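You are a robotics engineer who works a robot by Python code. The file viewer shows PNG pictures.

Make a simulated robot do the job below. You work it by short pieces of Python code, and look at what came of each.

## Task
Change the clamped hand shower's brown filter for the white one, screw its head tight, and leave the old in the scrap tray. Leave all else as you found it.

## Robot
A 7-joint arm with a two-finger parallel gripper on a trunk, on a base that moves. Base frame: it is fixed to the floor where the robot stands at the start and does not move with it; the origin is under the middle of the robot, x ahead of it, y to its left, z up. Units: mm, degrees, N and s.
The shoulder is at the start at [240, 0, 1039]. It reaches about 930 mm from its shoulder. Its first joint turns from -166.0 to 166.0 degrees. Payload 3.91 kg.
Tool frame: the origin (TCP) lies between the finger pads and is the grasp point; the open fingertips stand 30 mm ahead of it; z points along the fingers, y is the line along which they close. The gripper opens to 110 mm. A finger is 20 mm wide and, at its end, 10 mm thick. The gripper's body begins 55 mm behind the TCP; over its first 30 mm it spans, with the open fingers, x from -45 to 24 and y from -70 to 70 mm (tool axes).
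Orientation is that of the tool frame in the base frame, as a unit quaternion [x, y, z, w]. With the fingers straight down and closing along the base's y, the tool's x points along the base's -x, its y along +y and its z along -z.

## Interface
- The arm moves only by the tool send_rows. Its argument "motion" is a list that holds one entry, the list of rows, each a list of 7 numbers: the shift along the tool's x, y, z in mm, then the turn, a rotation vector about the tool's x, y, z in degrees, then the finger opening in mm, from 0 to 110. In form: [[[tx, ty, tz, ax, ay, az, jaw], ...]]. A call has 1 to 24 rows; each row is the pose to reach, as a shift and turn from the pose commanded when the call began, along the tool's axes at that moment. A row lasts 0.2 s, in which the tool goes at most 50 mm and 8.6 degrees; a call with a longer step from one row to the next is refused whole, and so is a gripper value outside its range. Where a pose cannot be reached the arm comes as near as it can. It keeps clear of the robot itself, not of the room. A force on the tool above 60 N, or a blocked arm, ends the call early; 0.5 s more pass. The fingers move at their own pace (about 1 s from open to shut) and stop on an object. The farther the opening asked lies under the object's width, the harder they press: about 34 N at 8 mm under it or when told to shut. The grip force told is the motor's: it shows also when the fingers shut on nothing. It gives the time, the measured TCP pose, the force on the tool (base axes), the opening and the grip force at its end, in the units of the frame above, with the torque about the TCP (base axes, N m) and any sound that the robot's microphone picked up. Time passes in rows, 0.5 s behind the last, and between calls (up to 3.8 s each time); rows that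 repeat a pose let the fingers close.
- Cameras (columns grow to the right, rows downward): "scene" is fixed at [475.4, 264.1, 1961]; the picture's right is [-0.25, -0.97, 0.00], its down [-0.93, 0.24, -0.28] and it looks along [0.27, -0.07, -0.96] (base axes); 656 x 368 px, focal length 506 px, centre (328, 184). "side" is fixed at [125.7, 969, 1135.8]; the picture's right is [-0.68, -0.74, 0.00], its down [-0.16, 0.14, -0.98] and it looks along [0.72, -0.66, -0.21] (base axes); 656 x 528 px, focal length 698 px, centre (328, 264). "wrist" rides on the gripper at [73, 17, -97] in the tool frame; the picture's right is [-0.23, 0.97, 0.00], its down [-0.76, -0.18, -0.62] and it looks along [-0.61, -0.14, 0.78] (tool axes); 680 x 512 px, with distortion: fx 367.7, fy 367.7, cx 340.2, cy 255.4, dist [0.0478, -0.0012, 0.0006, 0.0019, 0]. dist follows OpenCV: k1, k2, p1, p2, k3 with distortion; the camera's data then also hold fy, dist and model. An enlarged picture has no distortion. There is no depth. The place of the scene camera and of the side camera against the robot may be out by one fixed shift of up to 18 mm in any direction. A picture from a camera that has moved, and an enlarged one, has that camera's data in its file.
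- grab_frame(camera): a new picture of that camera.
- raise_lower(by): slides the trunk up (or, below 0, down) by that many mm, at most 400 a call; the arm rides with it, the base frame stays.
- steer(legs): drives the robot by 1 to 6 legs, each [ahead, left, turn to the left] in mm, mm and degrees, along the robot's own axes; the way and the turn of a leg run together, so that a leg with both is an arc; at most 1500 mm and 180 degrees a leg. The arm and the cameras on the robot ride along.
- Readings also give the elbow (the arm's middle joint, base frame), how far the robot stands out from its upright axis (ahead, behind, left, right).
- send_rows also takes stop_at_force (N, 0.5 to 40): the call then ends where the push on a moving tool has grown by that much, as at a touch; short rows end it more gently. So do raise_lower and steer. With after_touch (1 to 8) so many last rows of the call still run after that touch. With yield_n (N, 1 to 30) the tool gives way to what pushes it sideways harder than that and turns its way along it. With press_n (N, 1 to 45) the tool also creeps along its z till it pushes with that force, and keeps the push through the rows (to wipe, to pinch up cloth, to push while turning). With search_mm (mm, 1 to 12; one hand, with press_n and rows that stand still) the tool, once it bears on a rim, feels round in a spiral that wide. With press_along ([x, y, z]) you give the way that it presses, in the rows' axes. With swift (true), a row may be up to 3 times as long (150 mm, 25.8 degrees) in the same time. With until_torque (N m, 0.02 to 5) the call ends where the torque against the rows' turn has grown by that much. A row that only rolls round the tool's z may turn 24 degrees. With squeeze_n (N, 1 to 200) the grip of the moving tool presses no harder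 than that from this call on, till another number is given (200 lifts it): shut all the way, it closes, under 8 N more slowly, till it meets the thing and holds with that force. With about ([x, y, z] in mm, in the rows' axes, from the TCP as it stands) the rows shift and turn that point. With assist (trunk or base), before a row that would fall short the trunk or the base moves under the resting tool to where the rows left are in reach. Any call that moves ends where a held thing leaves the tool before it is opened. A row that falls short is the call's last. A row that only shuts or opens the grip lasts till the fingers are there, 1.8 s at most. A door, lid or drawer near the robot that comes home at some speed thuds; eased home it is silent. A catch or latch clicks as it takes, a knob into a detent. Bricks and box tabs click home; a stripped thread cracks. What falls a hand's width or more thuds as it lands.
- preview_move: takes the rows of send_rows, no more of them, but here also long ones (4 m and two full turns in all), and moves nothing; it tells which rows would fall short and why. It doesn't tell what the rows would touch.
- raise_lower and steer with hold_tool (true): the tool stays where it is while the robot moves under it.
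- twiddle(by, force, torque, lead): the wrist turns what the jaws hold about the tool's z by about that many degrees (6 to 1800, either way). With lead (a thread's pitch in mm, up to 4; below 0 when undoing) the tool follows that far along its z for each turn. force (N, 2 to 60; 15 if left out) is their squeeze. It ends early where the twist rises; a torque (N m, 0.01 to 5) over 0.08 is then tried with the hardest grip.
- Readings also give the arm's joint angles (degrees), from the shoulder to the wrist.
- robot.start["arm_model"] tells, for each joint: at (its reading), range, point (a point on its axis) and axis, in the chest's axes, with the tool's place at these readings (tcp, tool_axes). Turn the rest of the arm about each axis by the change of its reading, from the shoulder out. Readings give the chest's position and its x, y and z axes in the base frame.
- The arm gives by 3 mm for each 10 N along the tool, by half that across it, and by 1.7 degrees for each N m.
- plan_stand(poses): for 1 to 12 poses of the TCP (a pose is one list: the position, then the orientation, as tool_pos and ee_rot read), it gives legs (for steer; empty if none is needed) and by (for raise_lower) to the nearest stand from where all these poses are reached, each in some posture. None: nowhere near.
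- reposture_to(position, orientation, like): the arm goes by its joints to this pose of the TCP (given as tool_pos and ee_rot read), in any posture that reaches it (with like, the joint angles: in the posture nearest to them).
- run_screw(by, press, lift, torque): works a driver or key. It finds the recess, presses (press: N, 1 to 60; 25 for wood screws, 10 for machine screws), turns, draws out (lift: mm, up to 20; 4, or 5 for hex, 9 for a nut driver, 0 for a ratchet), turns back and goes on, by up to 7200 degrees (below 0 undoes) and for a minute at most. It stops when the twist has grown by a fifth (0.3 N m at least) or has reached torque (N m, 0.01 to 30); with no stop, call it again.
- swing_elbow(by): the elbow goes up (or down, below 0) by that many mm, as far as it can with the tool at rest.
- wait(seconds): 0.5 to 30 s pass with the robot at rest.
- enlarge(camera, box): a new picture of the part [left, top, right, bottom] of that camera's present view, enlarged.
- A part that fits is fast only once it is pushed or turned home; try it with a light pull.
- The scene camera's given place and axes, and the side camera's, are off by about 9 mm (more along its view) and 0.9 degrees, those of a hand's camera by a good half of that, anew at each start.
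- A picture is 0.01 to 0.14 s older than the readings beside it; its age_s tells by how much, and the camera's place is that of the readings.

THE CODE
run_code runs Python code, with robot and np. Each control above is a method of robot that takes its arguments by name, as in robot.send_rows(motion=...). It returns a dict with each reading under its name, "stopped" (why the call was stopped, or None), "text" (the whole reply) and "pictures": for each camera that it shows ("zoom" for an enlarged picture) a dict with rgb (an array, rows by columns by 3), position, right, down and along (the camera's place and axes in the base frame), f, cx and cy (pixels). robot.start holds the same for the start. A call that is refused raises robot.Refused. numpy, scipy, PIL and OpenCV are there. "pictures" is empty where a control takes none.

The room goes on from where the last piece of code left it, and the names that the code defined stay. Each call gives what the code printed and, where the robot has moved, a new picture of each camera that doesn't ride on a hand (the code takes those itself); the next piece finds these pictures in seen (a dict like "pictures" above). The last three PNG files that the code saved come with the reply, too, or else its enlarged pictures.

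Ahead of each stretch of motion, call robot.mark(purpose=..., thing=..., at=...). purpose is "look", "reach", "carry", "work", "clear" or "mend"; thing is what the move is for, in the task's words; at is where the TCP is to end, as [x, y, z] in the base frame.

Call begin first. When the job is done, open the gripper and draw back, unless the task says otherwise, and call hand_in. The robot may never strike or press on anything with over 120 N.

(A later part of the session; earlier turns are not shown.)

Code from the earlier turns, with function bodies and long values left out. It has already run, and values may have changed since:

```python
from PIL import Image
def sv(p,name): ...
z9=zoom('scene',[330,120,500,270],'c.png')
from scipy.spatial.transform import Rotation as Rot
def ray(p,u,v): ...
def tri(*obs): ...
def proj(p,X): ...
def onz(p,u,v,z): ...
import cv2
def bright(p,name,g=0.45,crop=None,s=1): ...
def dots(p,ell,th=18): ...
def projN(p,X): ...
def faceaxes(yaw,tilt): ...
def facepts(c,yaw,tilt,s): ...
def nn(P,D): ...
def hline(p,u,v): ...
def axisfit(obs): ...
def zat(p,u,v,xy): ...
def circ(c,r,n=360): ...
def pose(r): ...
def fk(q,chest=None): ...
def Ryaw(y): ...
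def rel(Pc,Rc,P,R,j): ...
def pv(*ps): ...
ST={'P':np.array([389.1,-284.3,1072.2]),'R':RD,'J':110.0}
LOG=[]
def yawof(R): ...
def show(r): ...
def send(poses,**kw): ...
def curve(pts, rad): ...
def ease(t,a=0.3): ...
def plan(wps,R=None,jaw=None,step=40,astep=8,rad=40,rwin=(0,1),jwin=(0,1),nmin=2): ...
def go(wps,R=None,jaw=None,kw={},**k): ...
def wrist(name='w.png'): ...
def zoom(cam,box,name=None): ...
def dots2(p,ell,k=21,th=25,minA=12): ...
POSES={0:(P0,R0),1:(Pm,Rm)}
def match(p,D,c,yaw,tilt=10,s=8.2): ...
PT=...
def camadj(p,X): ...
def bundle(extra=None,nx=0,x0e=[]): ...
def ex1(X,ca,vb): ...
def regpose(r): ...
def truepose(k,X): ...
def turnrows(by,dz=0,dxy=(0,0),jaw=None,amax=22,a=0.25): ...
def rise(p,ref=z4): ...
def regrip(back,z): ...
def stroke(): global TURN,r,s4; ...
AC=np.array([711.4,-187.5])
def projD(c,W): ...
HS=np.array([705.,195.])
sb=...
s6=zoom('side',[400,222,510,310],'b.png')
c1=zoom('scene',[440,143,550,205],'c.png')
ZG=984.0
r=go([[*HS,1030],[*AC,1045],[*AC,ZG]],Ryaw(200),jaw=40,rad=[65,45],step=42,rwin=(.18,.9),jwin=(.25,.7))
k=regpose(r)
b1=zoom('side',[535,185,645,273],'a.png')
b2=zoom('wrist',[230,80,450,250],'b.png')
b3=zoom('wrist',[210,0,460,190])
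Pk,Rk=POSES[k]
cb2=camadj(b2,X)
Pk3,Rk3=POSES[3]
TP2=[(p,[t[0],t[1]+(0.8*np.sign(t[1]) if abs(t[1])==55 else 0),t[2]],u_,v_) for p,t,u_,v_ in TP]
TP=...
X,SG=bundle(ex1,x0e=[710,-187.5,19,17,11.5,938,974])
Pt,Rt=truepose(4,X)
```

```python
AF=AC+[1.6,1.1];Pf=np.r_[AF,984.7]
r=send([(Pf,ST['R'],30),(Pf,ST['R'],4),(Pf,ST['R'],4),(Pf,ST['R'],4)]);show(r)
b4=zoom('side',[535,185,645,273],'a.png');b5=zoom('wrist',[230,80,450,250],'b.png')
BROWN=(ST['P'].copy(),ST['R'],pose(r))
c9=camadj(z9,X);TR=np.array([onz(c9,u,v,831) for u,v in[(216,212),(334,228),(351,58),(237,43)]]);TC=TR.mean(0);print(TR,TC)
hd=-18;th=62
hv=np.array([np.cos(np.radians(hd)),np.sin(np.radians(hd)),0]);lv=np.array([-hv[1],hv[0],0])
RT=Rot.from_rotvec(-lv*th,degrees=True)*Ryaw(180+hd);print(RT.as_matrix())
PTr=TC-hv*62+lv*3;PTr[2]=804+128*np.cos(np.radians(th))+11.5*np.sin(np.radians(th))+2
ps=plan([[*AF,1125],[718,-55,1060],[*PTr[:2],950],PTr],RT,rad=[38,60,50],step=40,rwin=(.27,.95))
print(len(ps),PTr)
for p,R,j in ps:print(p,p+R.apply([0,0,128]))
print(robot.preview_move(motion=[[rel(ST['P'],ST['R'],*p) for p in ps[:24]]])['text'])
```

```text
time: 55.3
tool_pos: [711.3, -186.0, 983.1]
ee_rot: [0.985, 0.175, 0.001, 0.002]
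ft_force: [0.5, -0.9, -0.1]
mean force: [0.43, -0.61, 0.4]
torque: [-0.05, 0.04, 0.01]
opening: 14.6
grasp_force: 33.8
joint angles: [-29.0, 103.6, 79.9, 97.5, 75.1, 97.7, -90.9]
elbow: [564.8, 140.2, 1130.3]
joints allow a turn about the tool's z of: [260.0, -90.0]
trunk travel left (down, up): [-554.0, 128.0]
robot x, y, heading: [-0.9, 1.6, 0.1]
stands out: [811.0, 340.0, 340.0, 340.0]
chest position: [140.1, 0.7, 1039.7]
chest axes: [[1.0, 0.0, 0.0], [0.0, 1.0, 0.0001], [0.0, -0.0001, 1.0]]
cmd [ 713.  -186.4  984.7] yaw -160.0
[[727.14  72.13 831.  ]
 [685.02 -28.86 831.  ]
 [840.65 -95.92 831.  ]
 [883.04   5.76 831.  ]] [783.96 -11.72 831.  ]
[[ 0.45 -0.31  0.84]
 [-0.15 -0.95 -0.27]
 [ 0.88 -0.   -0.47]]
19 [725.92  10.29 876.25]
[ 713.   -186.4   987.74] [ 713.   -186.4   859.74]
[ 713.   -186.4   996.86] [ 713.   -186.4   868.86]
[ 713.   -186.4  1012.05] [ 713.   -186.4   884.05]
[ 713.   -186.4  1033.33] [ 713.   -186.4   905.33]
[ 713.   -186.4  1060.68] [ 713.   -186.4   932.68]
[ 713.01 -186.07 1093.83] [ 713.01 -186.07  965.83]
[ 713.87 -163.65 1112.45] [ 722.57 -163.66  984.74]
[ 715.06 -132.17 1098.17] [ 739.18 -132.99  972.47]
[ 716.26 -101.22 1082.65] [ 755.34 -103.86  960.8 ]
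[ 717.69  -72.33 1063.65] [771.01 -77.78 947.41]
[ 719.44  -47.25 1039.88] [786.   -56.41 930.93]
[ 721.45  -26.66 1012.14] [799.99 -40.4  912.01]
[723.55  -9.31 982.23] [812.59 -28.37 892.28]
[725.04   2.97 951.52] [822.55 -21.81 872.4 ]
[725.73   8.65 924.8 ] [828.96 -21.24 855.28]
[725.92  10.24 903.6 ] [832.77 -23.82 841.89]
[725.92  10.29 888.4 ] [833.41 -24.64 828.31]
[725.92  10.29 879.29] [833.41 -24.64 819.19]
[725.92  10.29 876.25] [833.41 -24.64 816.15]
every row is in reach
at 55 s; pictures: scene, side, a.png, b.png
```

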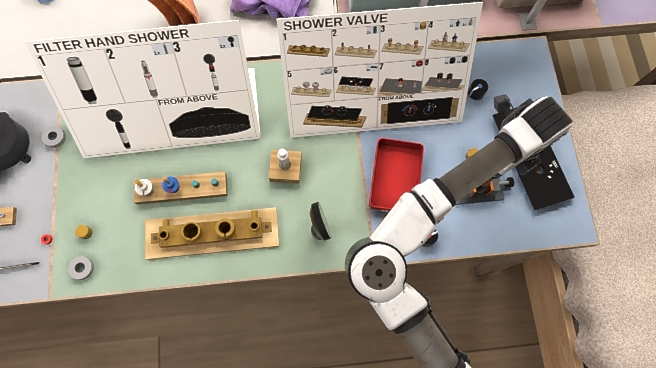

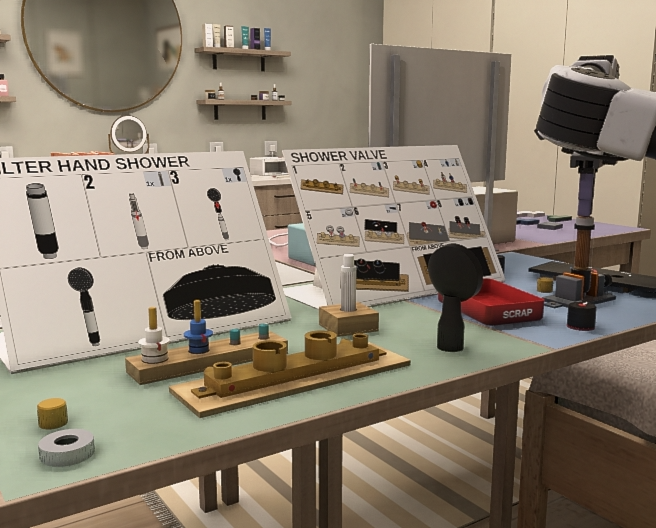

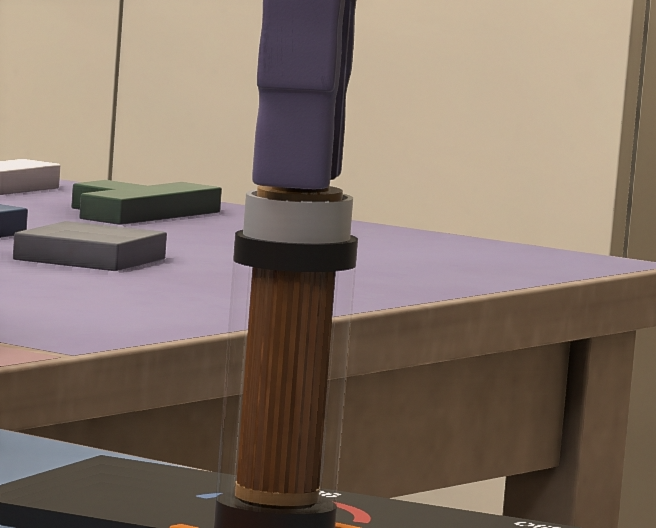

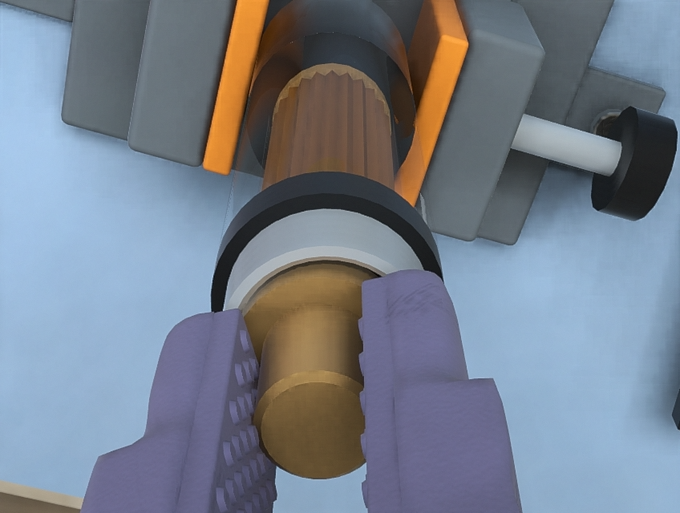

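```python
robot.mark(purpose='carry',thing="brown filter",at=[float(x) for x in PTr])
r=go([[*AF,1093]],step=20);show(r)
b6=zoom('side',[535,165,645,253],'a.png');b7=zoom('wrist',[230,80,450,250],'b.png');b8=zoom('side',[535,210,645,298],'c.png')
```

```text
8 rows
time: 57.3
tool_pos: [711.9, -187.4, 1094.3]
ee_rot: [0.985, 0.175, 0.0, 0.002]
ft_force: [0.2, -0.1, -0.8]
torque: [0.02, 0.0, -0.01]
opening: 14.6
grasp_force: 34.3
joint angles: [-26.2, 111.5, 72.8, 87.3, 68.3, 106.8, -87.7]
elbow: [552.5, 115.8, 1181.9]
joints allow a turn about the tool's z of: [260.0, -90.0]
trunk travel left (down, up): [-554.0, 128.0]
robot x, y, heading: [-0.9, 1.6, 0.1]
stands out: [811.0, 340.0, 340.0, 340.0]
chest position: [140.2, 1.5, 1039.4]
chest axes: [[1.0, 0.0, 0.0], [0.0, 1.0, 0.0], [0.0, 0.0, 1.0]]
cmd [ 713.  -186.4 1093. ] yaw -160.0
at 57 s; pictures: scene, side, a.png, b.png, c.png
```

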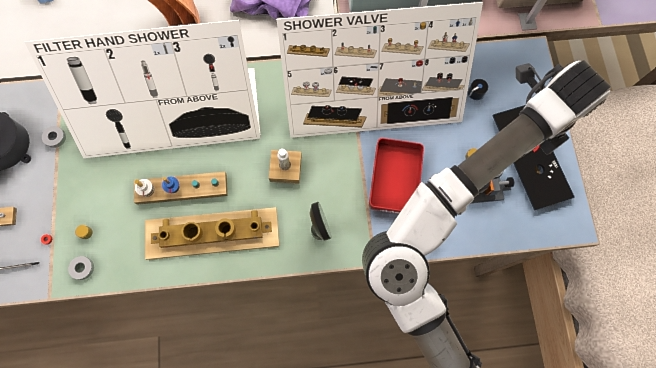

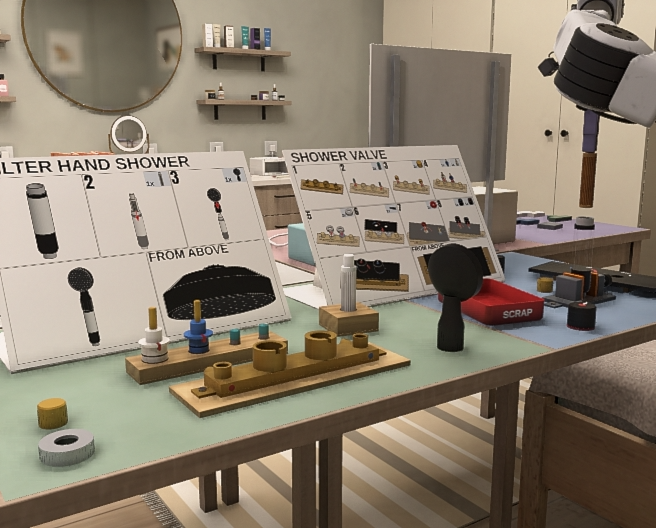

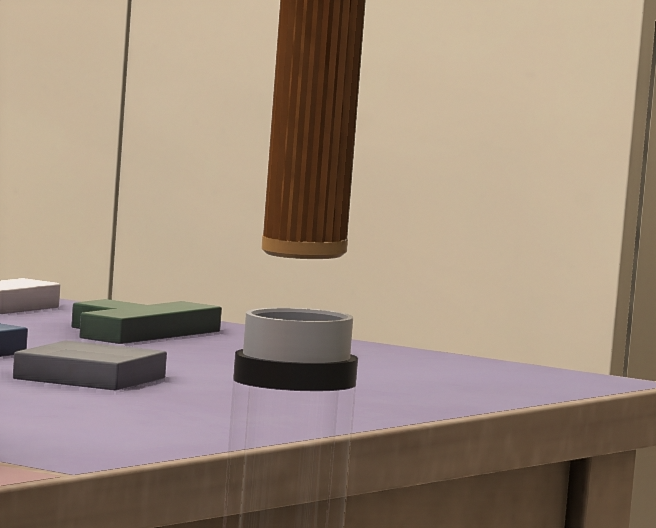

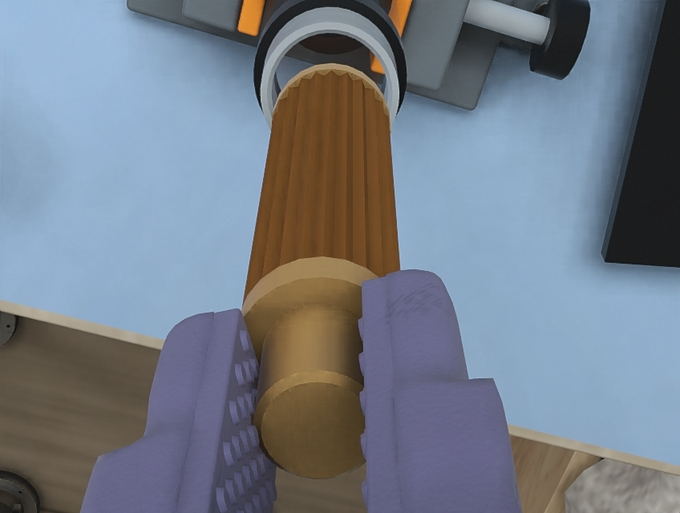

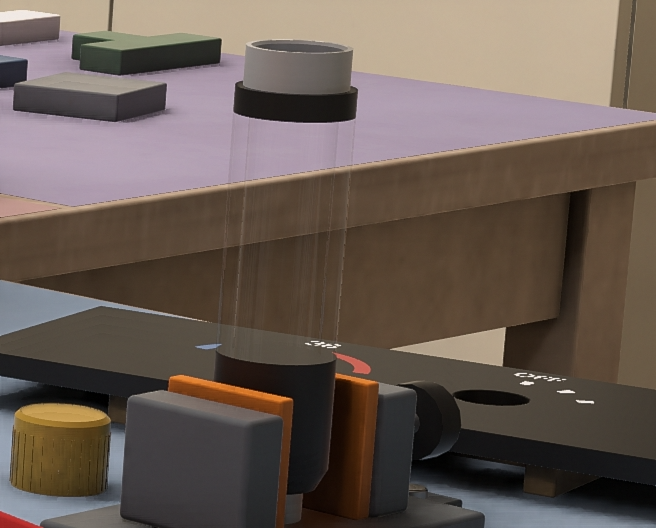

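```python
PTr[2]=874.5
r=go([[718,-70,1090],[*PTr[:2],950],PTr],RT,rad=[70,50],step=38,rwin=(.03,.95));show(r)
k=regpose(r)
t1=zoom('side',[420,225,570,345],'a.png');w=wrist('b.png');t3=zoom('scene',[330,130,480,230],'c.png')
```

```text
14 rows
time: 60.6
tool_pos: [724.8, 9.1, 873.3]
ee_rot: [0.846, -0.132, 0.509, 0.081]
ft_force: [-0.1, 0.0, -0.4]
torque: [0.0, -0.07, 0.03]
opening: 14.6
grasp_force: 34.2
joint angles: [-83.3, 71.1, 96.3, 137.5, 149.1, 51.2, -48.0]
elbow: [315.9, 330.8, 921.9]
joints allow a turn about the tool's z of: [250.0, -180.0]
trunk travel left (down, up): [-554.0, 128.0]
robot x, y, heading: [-0.9, 1.6, 0.1]
stands out: [759.0, 340.0, 408.0, 340.0]
chest position: [140.2, 1.5, 1039.9]
chest axes: [[1.0, 0.0, 0.0], [0.0, 1.0, 0.0], [0.0, 0.0, 1.0]]
cmd [725.92  10.29 874.5 ] yaw 162.0
at 61 s; pictures: scene, side, a.png, b.png, c.png
```

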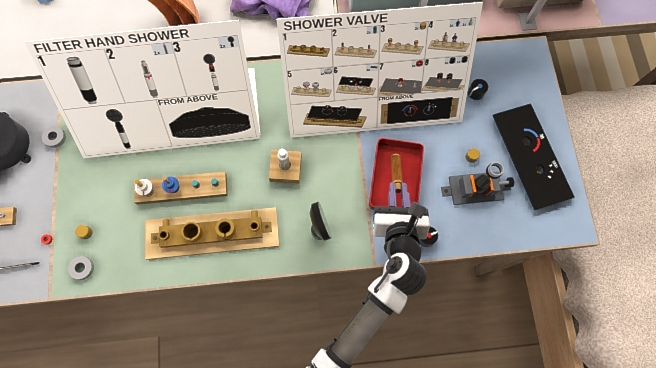

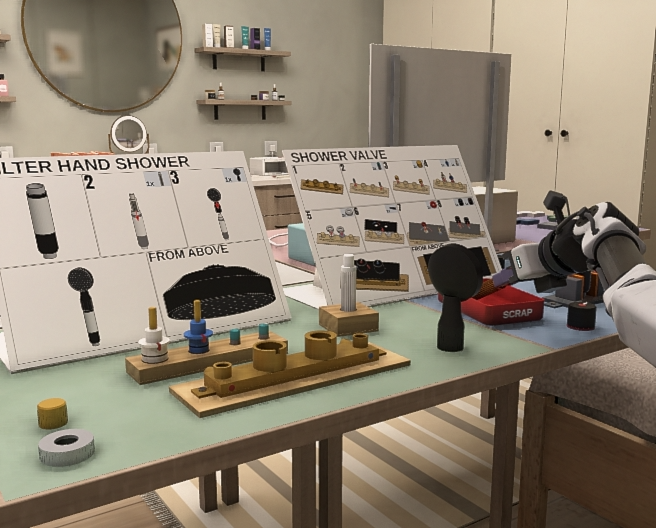

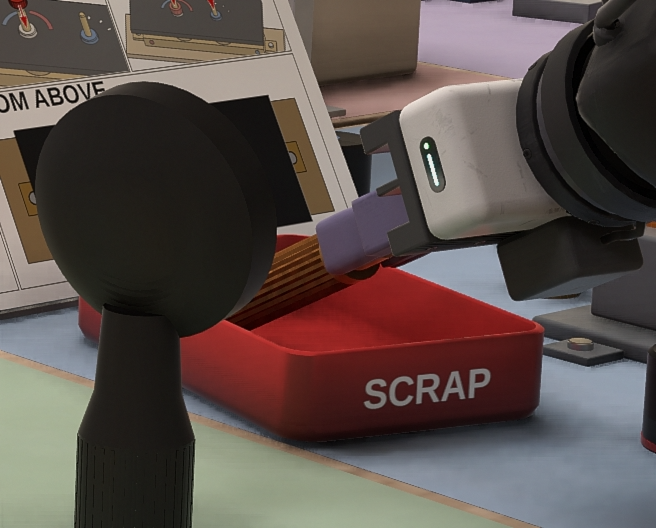

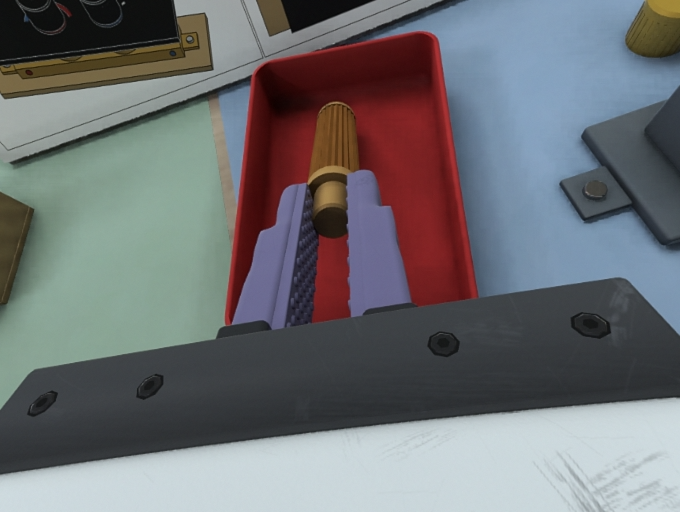

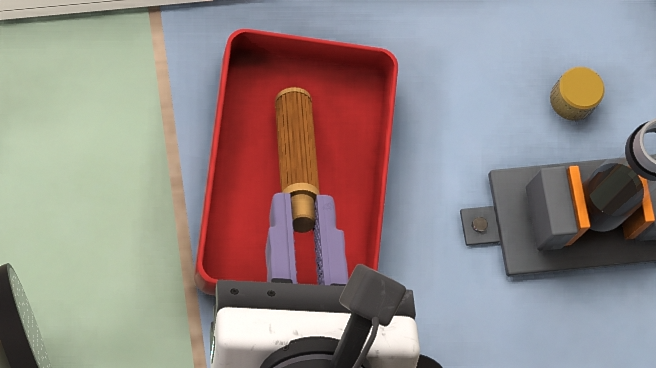

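```python
robot.mark(purpose='clear',thing="brown filter",at=[float(x) for x in PTr])
r=send([(ST['P'],ST['R'],42)]);show(r)
w=wrist('a.png');t3=zoom('scene',[330,130,480,230],'b.png')
PW=np.array([873.3,234.9,931.6])
psW=plan([[745,15,985],[*PW[:2],1010],PW],Ryaw(200),jaw=40,rad=[80,55],step=40,rwin=(.05,.8))
print(len(psW))
q=np.array(r['joint angles'],float);ch=np.array(r['chest position'])
def ik(q,P,R):
    q=q.copy()
    for it in range(20):
        def err(q):
            p,M,_=fk(q);return np.r_[(P-ch-p)/300,(R*Rot.from_matrix(M).inv()).as_rotvec()]
        e=err(q);J=np.array([(e-err(q+np.eye(7)[i]*.01))/.01 for i in range(7)]).T
        q+=np.linalg.pinv(J)@e
        if np.abs(e).max()<1e-4:break
    return q
for p,R,j in psW:
    q=ik(q,p,R);pts=fk(q)[2]+ch;print(p.round(),'elbow',pts[3].round(),'wrist',pts[5].round(),q.round())
print(robot.preview_move(motion=[[rel(ST['P'],ST['R'],*p) for p in psW]])['text'])
```

```text
time: 61.3
tool_pos: [724.8, 9.0, 873.3]
ee_rot: [0.846, -0.132, 0.509, 0.081]
ft_force: [-0.6, -0.6, 0.1]
mean force: [-0.1, 0.04, 0.05]
torque: [0.03, 0.02, 0.0]
opening: 42.7
grasp_force: 0.0
joint angles: [-83.3, 71.1, 96.3, 137.5, 149.1, 51.2, -48.1]
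elbow: [315.9, 330.8, 921.9]
joints allow a turn about the tool's z of: [250.0, -180.0]
trunk travel left (down, up): [-554.0, 128.0]
robot x, y, heading: [-0.9, 1.6, 0.1]
stands out: [764.0, 340.0, 408.0, 340.0]
chest position: [140.2, 1.5, 1039.9]
chest axes: [[1.0, 0.0, 0.0], [0.0, 1.0, 0.0], [0.0, 0.0, 1.0]]
cmd [725.92  10.29 874.5 ] yaw 162.0
18
[726.  10. 877.] elbow [317. 335. 923.] wrist [554.  66. 974.] [-83.  72.  96. 137. 148.  51. -48.]
[728.  11. 886.] elbow [321. 337. 930.] wrist [556.  67. 982.] [-82.  73.  94. 137. 147.  52. -48.]
[730.  11. 901.] elbow [330. 339. 944.] wrist [ 560.   65. 1001.] [-81.  75.  91. 137. 143.  54. -49.]
[734.  13. 921.] elbow [349. 340. 971.] wrist [ 570.   60. 1034.] [-78.  79.  87. 136. 136.  59. -51.]
[741.  19. 945.] elbow [ 368.  338. 1005.] wrist [ 586.   58. 1074.] [-75.  84.  81. 133. 125.  64. -53.]
[753.  34. 970.] elbow [ 383.  334. 1039.] wrist [ 612.   64. 1115.] [-72.  89.  77. 127. 114.  69. -52.]
[769.  57. 986.] elbow [ 395.  328. 1063.] wrist [ 643.   78. 1147.] [-70.  92.  74. 119. 105.  73. -50.]
[785.  83. 993.] elbow [ 406.  320. 1079.] wrist [ 678.   98. 1167.] [-68.  95.  74. 111.  99.  78. -47.]
[801. 110. 996.] elbow [ 420.  311. 1092.] wrist [ 714.  119. 1181.] [-65.  97.  75. 102.  93.  82. -44.]
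[817. 138. 999.] elbow [ 438.  298. 1103.] wrist [ 752.  142. 1193.] [-62.  99.  76.  92.  89.  87. -41.]
[ 832.  165. 1002.] elbow [ 459.  280. 1112.] wrist [ 790.  167. 1203.] [-57. 100.  78.  80.  86.  93. -38.]
[ 848.  192. 1005.] elbow [ 485.  256. 1120.] wrist [ 830.  192. 1209.] [-52. 102.  80.  66.  84.  99. -33.]
[864. 218. 999.] elbow [ 512.  227. 1121.] wrist [ 864.  218. 1204.] [-45. 102.  83.  51.  84. 103. -27.]
[872. 232. 978.] elbow [ 517.  223. 1110.] wrist [ 872.  232. 1183.] [-44. 101.  84.  48.  86. 101. -24.]
[873. 235. 958.] elbow [ 517.  226. 1100.] wrist [ 873.  235. 1163.] [-45.  99.  85.  48.  86. 100. -24.]
[873. 235. 943.] elbow [ 516.  230. 1093.] wrist [ 873.  235. 1148.] [-45.  98.  86.  50.  87.  99. -25.]
[873. 235. 935.] elbow [ 515.  232. 1088.] wrist [ 873.  235. 1140.] [-46.  97.  86.  50.  87.  98. -25.]
[873. 235. 932.] elbow [ 515.  232. 1087.] wrist [ 873.  235. 1137.] [-46.  97.  86.  50.  87.  98. -25.]
every row is in reach
at 61 s; pictures: scene, side, a.png, b.png
```

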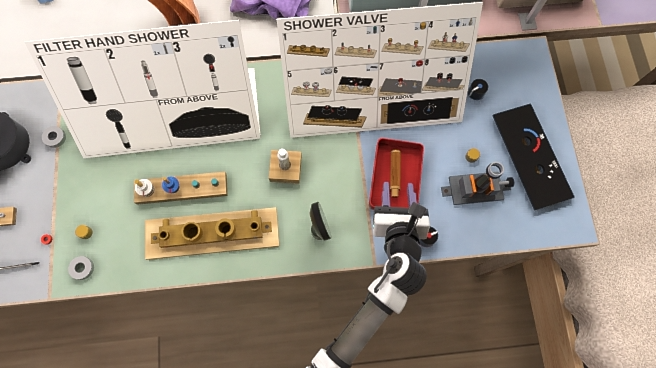

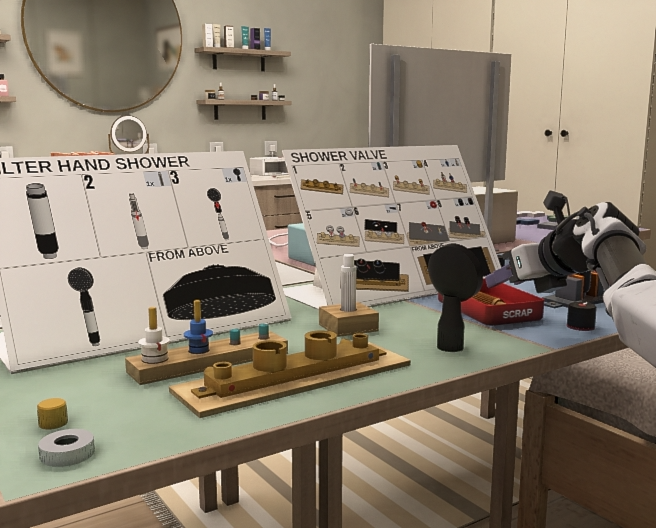

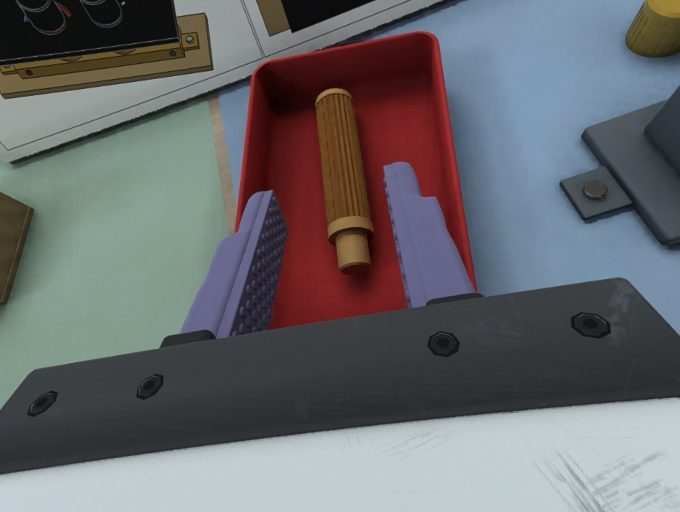

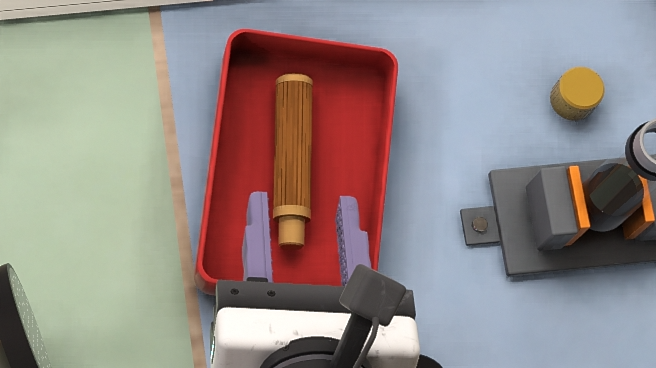

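```python
robot.mark(purpose='reach',thing="white filter",at=[float(x) for x in PW])
r=send(psW);show(r)
k=regpose(r)
e1=zoom('side',[295,225,405,313],'a.png');e1['k']=k
e2=zoom('wrist',[230,80,450,250],'b.png');e2['k']=k
```

```text
time: 65.2
tool_pos: [871.0, 235.1, 932.0]
ee_rot: [0.985, 0.174, 0.001, 0.0]
ft_force: [-0.5, 0.0, 0.2]
torque: [-0.04, 0.02, 0.02]
opening: 39.4
grasp_force: 0.1
joint angles: [-46.0, 97.2, 85.9, 50.6, 87.1, 97.7, -25.2]
elbow: [514.0, 228.7, 1086.0]
joints allow a turn about the tool's z of: [190.0, -140.0]
trunk travel left (down, up): [-554.0, 128.0]
robot x, y, heading: [-0.9, 1.6, 0.1]
stands out: [971.0, 340.0, 340.0, 340.0]
chest position: [140.7, -0.0, 1039.2]
chest axes: [[1.0, 0.0, -0.0001], [0.0, 1.0, 0.0], [0.0001, 0.0, 1.0]]
cmd [873.3 234.9 931.6] yaw -160.0
at 65 s; pictures: scene, side, a.png, b.png
```

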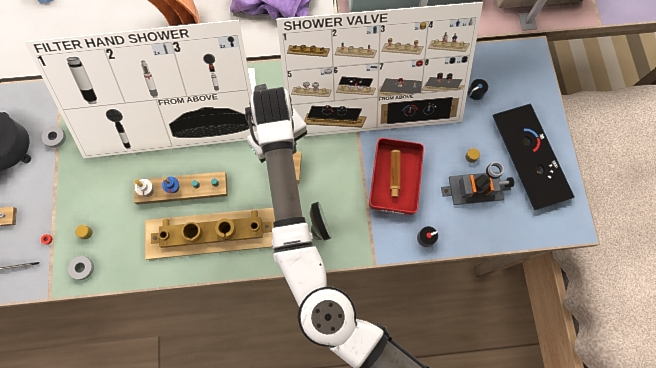

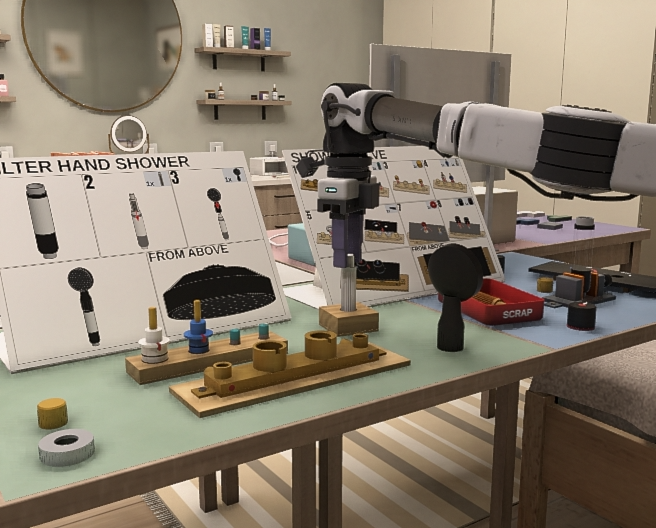

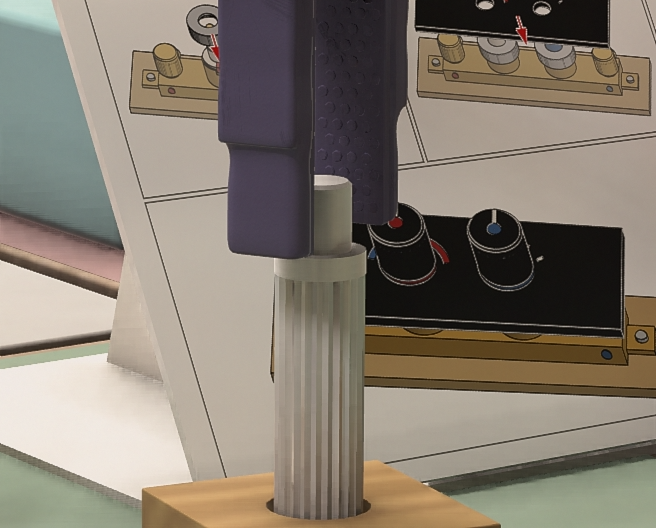

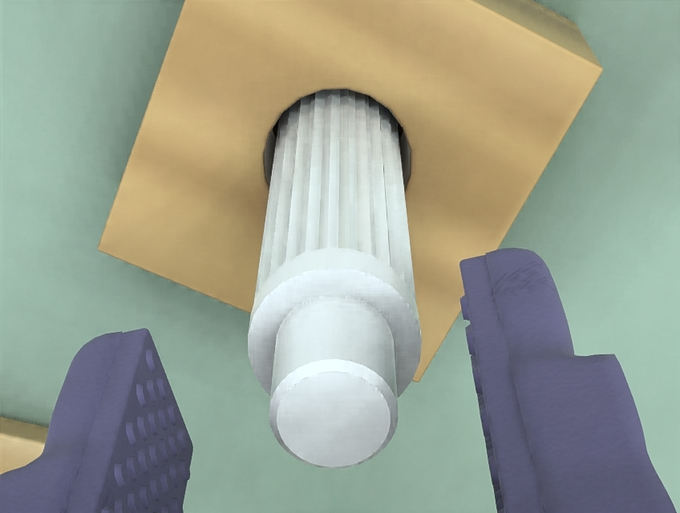

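```python
def toolcam(p):
    c=camadj(dict(p,k=None),X);Pk,Rk=POSES[p['k']];Ri=Rk.inv()
    return dict(position=Ri.apply(c['position']-Pk),right=Ri.apply(c['right']),down=Ri.apply(c['down']),along=Ri.apply(c['along']),f=p['f'],cx=p['cx'],cy=p['cy'])
tc=toolcam(b2)
pb=onz(tc,320,423.5,15.3);pw=onz(tc,334,413,16.1);print(pb,pw)
d=ST['R'].apply(pw-pb);print(d)
PW2=ST['P']+d
r=send([(PW2,ST['R'],30),(PW2,ST['R'],4),(PW2,ST['R'],4),(PW2,ST['R'],4)]);show(r)
e3=zoom('side',[295,225,405,313],'a.png');e4=zoom('wrist',[230,80,450,250],'b.png')
```

```text
[ 0.48 -0.45 15.3 ] [ 1.1   1.48 16.1 ]
[ 1.24 -1.6  -0.8 ]
time: 66.5
tool_pos: [874.1, 233.4, 930.0]
ee_rot: [0.985, 0.174, 0.001, 0.0]
ft_force: [0.4, 0.2, 0.8]
mean force: [0.07, 0.38, -0.17]
torque: [0.01, -0.01, 0.0]
opening: 14.5
grasp_force: 34.0
joint angles: [-45.6, 97.1, 86.0, 50.3, 87.1, 97.6, -25.1]
elbow: [517.9, 233.0, 1085.5]
joints allow a turn about the tool's z of: [190.0, -140.0]
trunk travel left (down, up): [-554.0, 128.0]
robot x, y, heading: [-0.9, 1.6, 0.1]
stands out: [973.0, 340.0, 340.0, 340.0]
chest position: [140.7, -0.0, 1039.3]
chest axes: [[1.0, 0.0, 0.0], [0.0, 1.0, 0.0], [0.0, 0.0, 1.0]]
cmd [874.54 233.3  930.8 ] yaw -160.0
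at 67 s; pictures: scene, side, a.png, b.png
```

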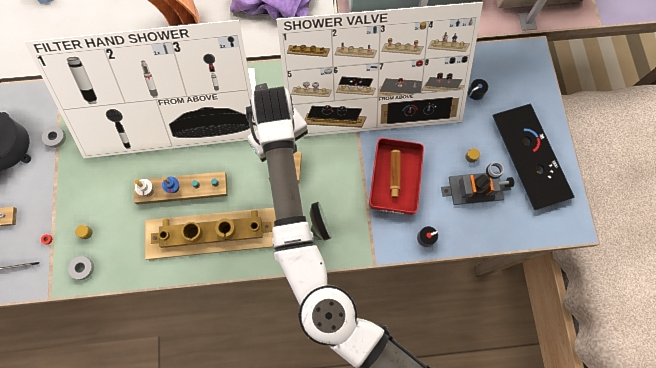

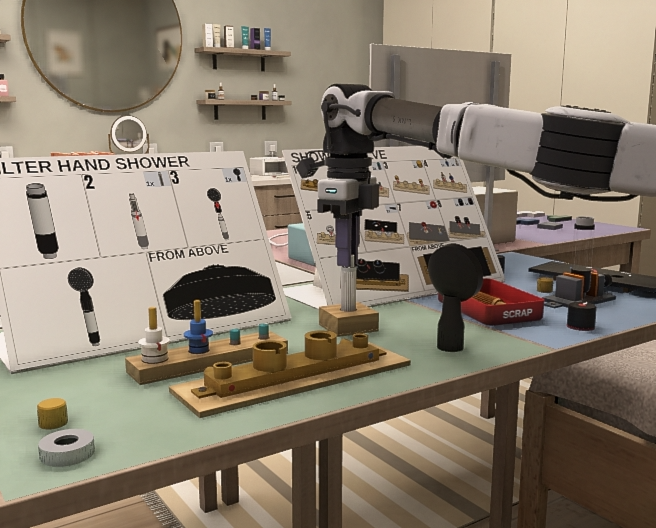

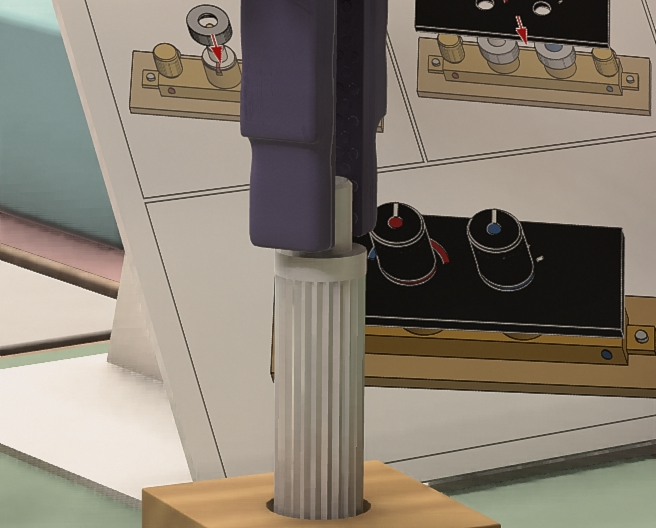

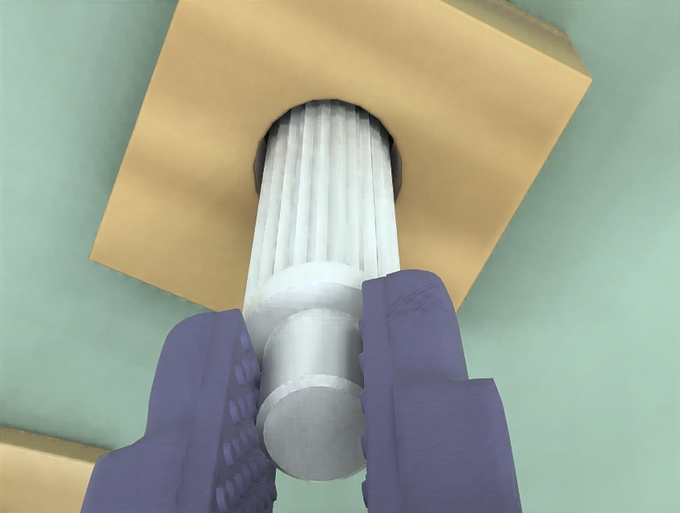

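```python
ps=plan([[*PW2[:2],1030],[*AF,1135],[*AF,1085]],rad=[52,40],step=40)
pr=robot.preview_move(motion=[[rel(ST['P'],ST['R'],*p) for p in ps]])['text'];print(len(ps),pr)
if 'every row' in pr:
    robot.mark(purpose='carry',thing="white filter",at=[*map(float,AF),984.5])
    r=send(ps);show(r);k=regpose(r)
    f1=zoom('side',[535,165,645,253],'a.png');f2=zoom('wrist',[230,80,450,250],'b.png');f3=zoom('wrist',[283,70,397,156],'c.png');f3['k']=k;f2['k']=k
```

```text
21 every row is in reach
time: 71.2
tool_pos: [712.9, -187.3, 1085.4]
ee_rot: [0.985, 0.174, 0.001, 0.0]
ft_force: [0.2, 0.2, -0.4]
torque: [-0.03, 0.01, 0.01]
opening: 14.5
grasp_force: 34.4
joint angles: [-27.2, 114.1, 76.3, 88.1, 65.8, 103.3, -86.6]
elbow: [542.3, 118.3, 1192.9]
joints allow a turn about the tool's z of: [260.0, -90.0]
trunk travel left (down, up): [-554.0, 128.0]
robot x, y, heading: [-0.9, 1.6, 0.1]
stands out: [812.0, 340.0, 340.0, 340.0]
chest position: [140.7, -0.0, 1039.5]
chest axes: [[1.0, 0.0, 0.0], [0.0, 1.0, 0.0001], [0.0, -0.0001, 1.0]]
cmd [ 713.  -186.4 1085. ] yaw -160.0
at 71 s; pictures: scene, side, a.png, b.png, c.png
```

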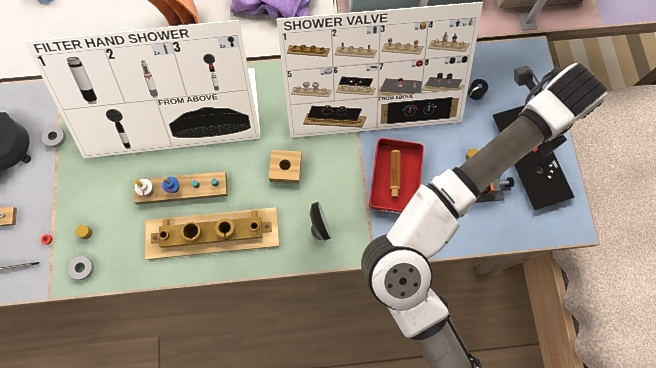

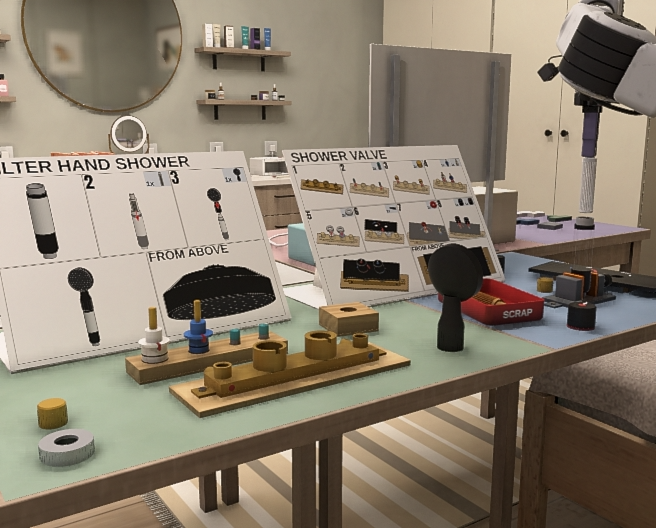

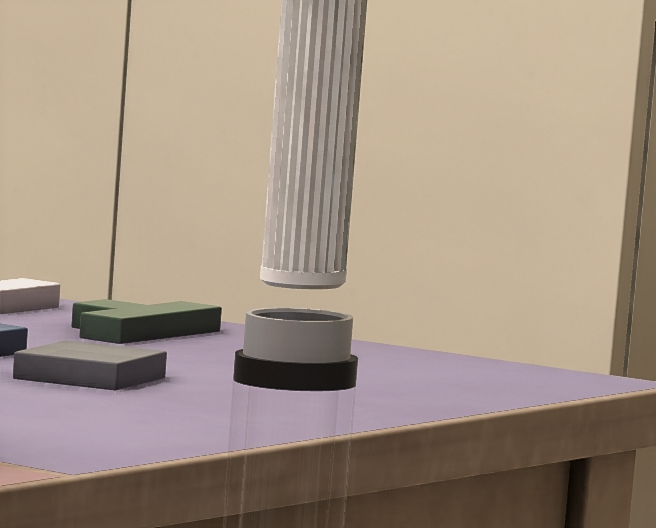

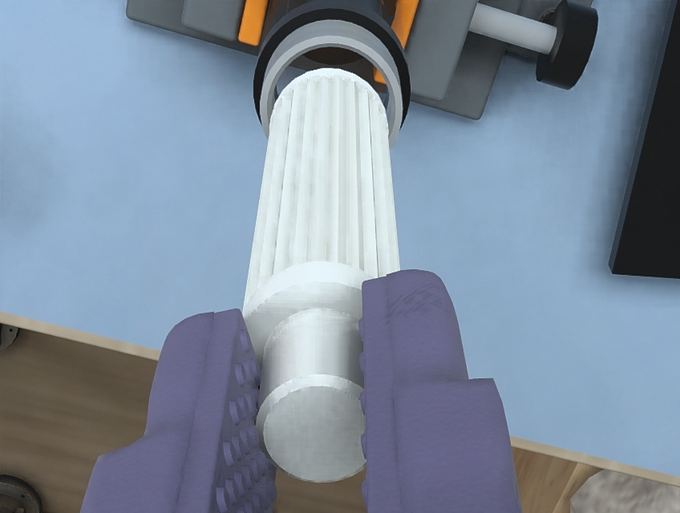

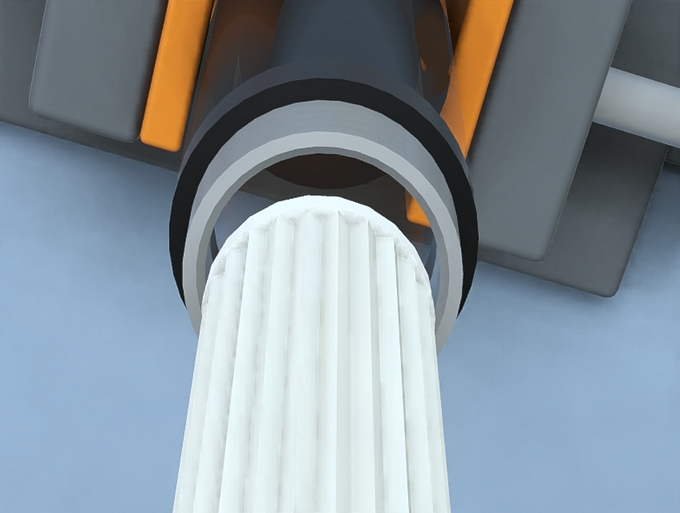

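```python
AW=AF+[0.35,-0.2]
zs=list(np.linspace(1080,987,20))+[984.2]
r=send([(np.r_[AW,z],ST['R'],4) for z in zs],stop_at_force=12);show(r)
g1=zoom('side',[535,185,645,273],'a.png');g2=zoom('wrist',[230,80,450,250],'b.png')
```

```text
time: 75.9
tool_pos: [713.5, -187.7, 984.2]
ee_rot: [0.985, 0.174, 0.001, 0.0]
ft_force: [-0.4, -0.9, 0.1]
torque: [0.0, 0.0, -0.01]
opening: 14.5
grasp_force: 33.3
joint angles: [-29.1, 106.5, 82.4, 97.0, 72.8, 95.2, -89.8]
elbow: [557.0, 138.3, 1146.3]
joints allow a turn about the tool's z of: [260.0, -90.0]
trunk travel left (down, up): [-554.0, 128.0]
robot x, y, heading: [-0.9, 1.6, 0.1]
stands out: [812.0, 340.0, 340.0, 340.0]
chest position: [140.5, -0.2, 1040.0]
chest axes: [[1.0, 0.0, 0.0], [0.0, 1.0, 0.0], [0.0, 0.0, 1.0]]
cmd [ 713.35 -186.6   984.2 ] yaw -160.0
at 76 s; pictures: scene, side, a.png, b.png
```

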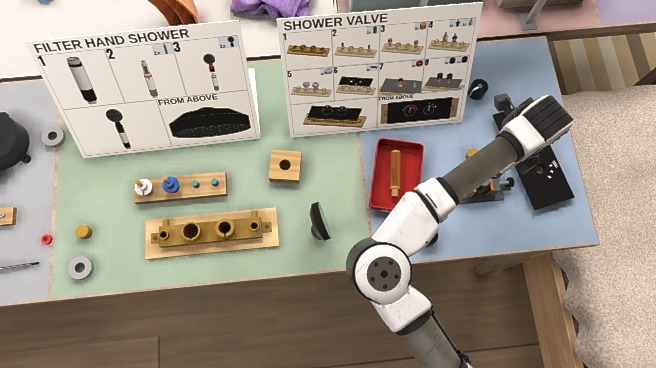

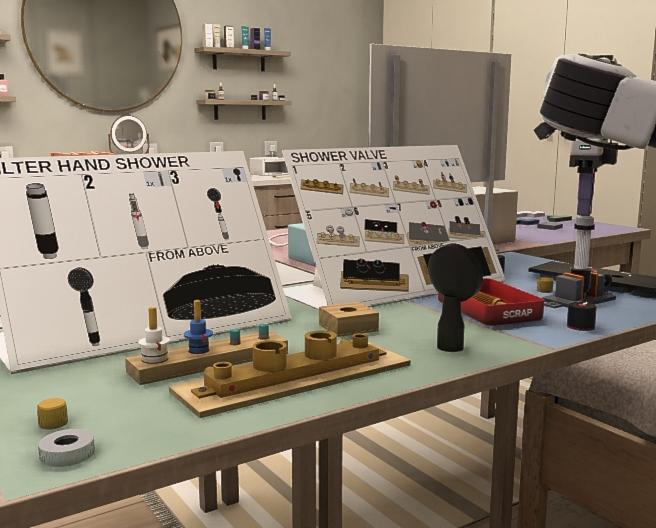

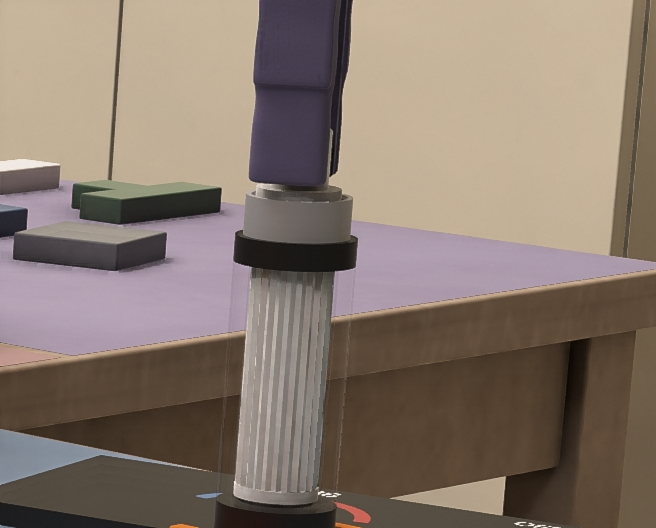

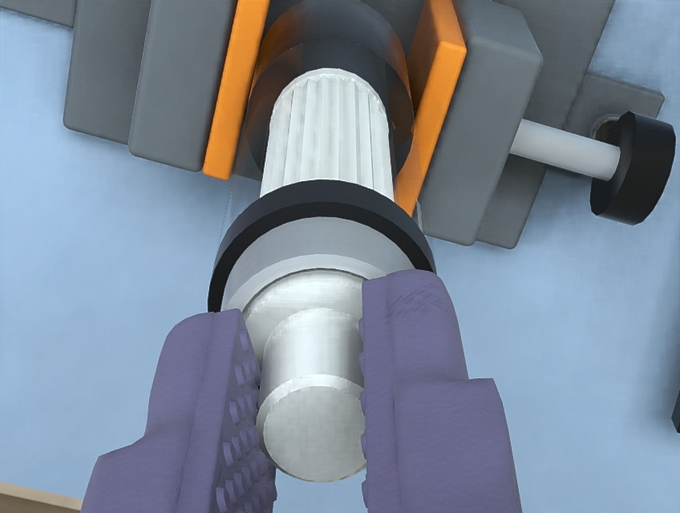

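```python
robot.mark(purpose='work',thing="white filter",at=[*map(float,AW),982])
r=send([(np.r_[AW+[-.2,0],z],ST['R'],4) for z in (982.6,981.0)]);show(r)
g1=zoom('side',[535,185,645,273])
Image.fromarray(cv2.resize(np.hstack([np.asarray(p['rgb'])[110:528,200:390] for p in (sb,b4,g1)]),None,fx=1.8,fy=1.8,interpolation=cv2.INTER_CUBIC)).save('a.png')
```

```text
time: 76.5
tool_pos: [712.5, -187.4, 984.1]
ee_rot: [0.985, 0.174, 0.001, 0.0]
ft_force: [-0.6, 0.2, 6.3]
torque: [0.07, 0.08, -0.03]
opening: 14.5
grasp_force: 33.2
joint angles: [-29.2, 106.4, 82.4, 97.2, 72.8, 95.1, -89.9]
elbow: [558.3, 138.6, 1145.6]
joints allow a turn about the tool's z of: [260.0, -90.0]
trunk travel left (down, up): [-554.0, 128.0]
robot x, y, heading: [-0.9, 1.6, 0.1]
stands out: [811.0, 340.0, 340.0, 340.0]
chest position: [140.2, -0.1, 1040.1]
chest axes: [[1.0, 0.0, 0.0004], [0.0, 1.0, -0.0001], [-0.0004, 0.0001, 1.0]]
cmd [ 713.15 -186.6   981.  ] yaw -160.0
at 77 s; pictures: scene, side, a.png
```

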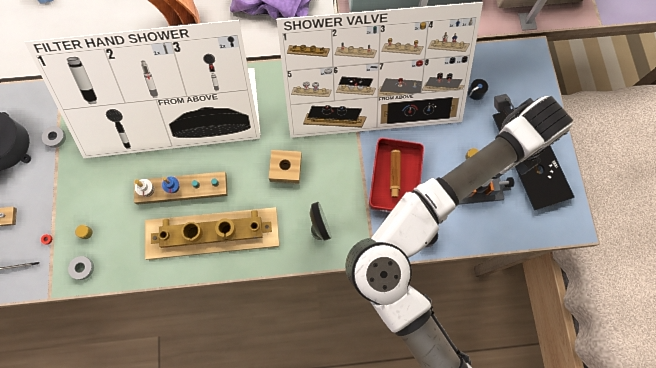

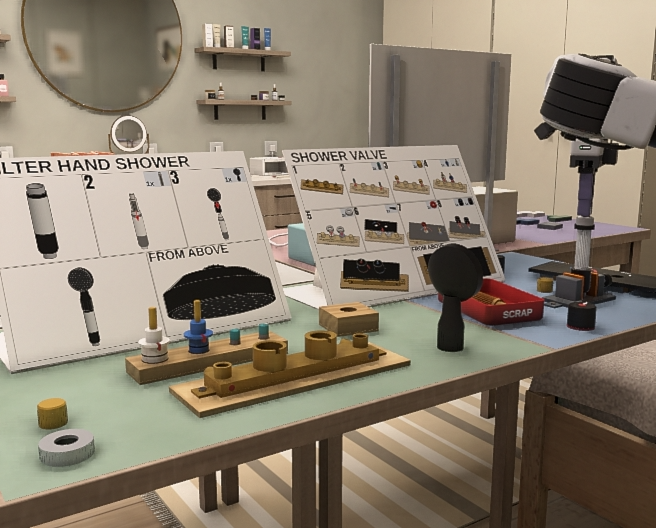

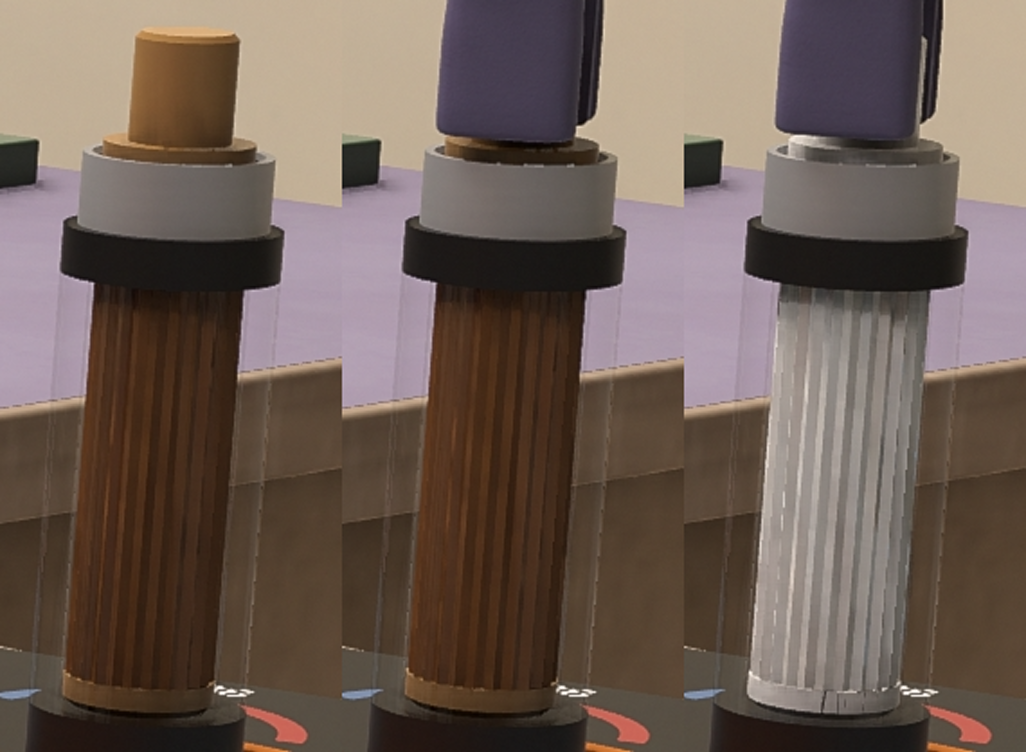

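```python
AW=AW+[-.55,-.15]
r=send([(np.r_[AW,z],ST['R'],4) for z in (979.3,977.8)]);print(r['text'])
g2=zoom('side',[535,185,645,273])
r=send([(np.r_[AW,z],ST['R'],4) for z in (981.5,984.4,984.4)]);show(r)
g3=zoom('side',[535,185,645,273])
Image.fromarray(cv2.resize(np.hstack([np.asarray(p['rgb'])[110:528,200:390] for p in (sb,g2,g3)]),None,fx=1.8,fy=1.8,interpolation=cv2.INTER_CUBIC)).save('a.png')
```

```text
time: 77.1
tool_pos: [712.3, -187.5, 984.1]
ee_rot: [0.985, 0.174, 0.002, 0.001]
ft_force: [3.0, -0.8, 14.0]
torque: [0.09, 0.06, -0.02]
opening: 14.5
grasp_force: 33.8
joint angles: [-29.2, 106.4, 82.5, 97.3, 72.9, 95.1, -90.0]
elbow: [558.3, 138.6, 1145.6]
joints allow a turn about the tool's z of: [260.0, -90.0]
trunk travel left (down, up): [-554.0, 128.0]
robot x, y, heading: [-0.8, 1.6, 0.1]
stands out: [811.0, 340.0, 340.0, 340.0]
chest position: [140.1, -0.1, 1040.2]
chest axes: [[1.0, 0.0, 0.0007], [0.0, 1.0, -0.0002], [-0.0007, 0.0002, 1.0]]
time: 77.9
tool_pos: [711.9, -186.4, 984.6]
ee_rot: [0.985, 0.174, 0.002, 0.001]
ft_force: [2.0, -2.2, -0.8]
torque: [-0.07, -0.12, 0.01]
opening: 14.5
grasp_force: 34.3
joint angles: [-29.3, 106.5, 82.3, 97.4, 72.7, 95.1, -90.0]
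elbow: [557.3, 138.3, 1143.9]
joints allow a turn about the tool's z of: [260.0, -90.0]
trunk travel left (down, up): [-554.0, 128.0]
robot x, y, heading: [-0.9, 1.6, 0.1]
stands out: [811.0, 340.0, 340.0, 340.0]
chest position: [140.7, -0.3, 1039.8]
chest axes: [[1.0, -0.0001, -0.0002], [0.0001, 1.0, 0.0001], [0.0002, -0.0001, 1.0]]
cmd [ 712.8  -186.75  984.4 ] yaw -160.0
at 78 s; pictures: scene, side, a.png
```

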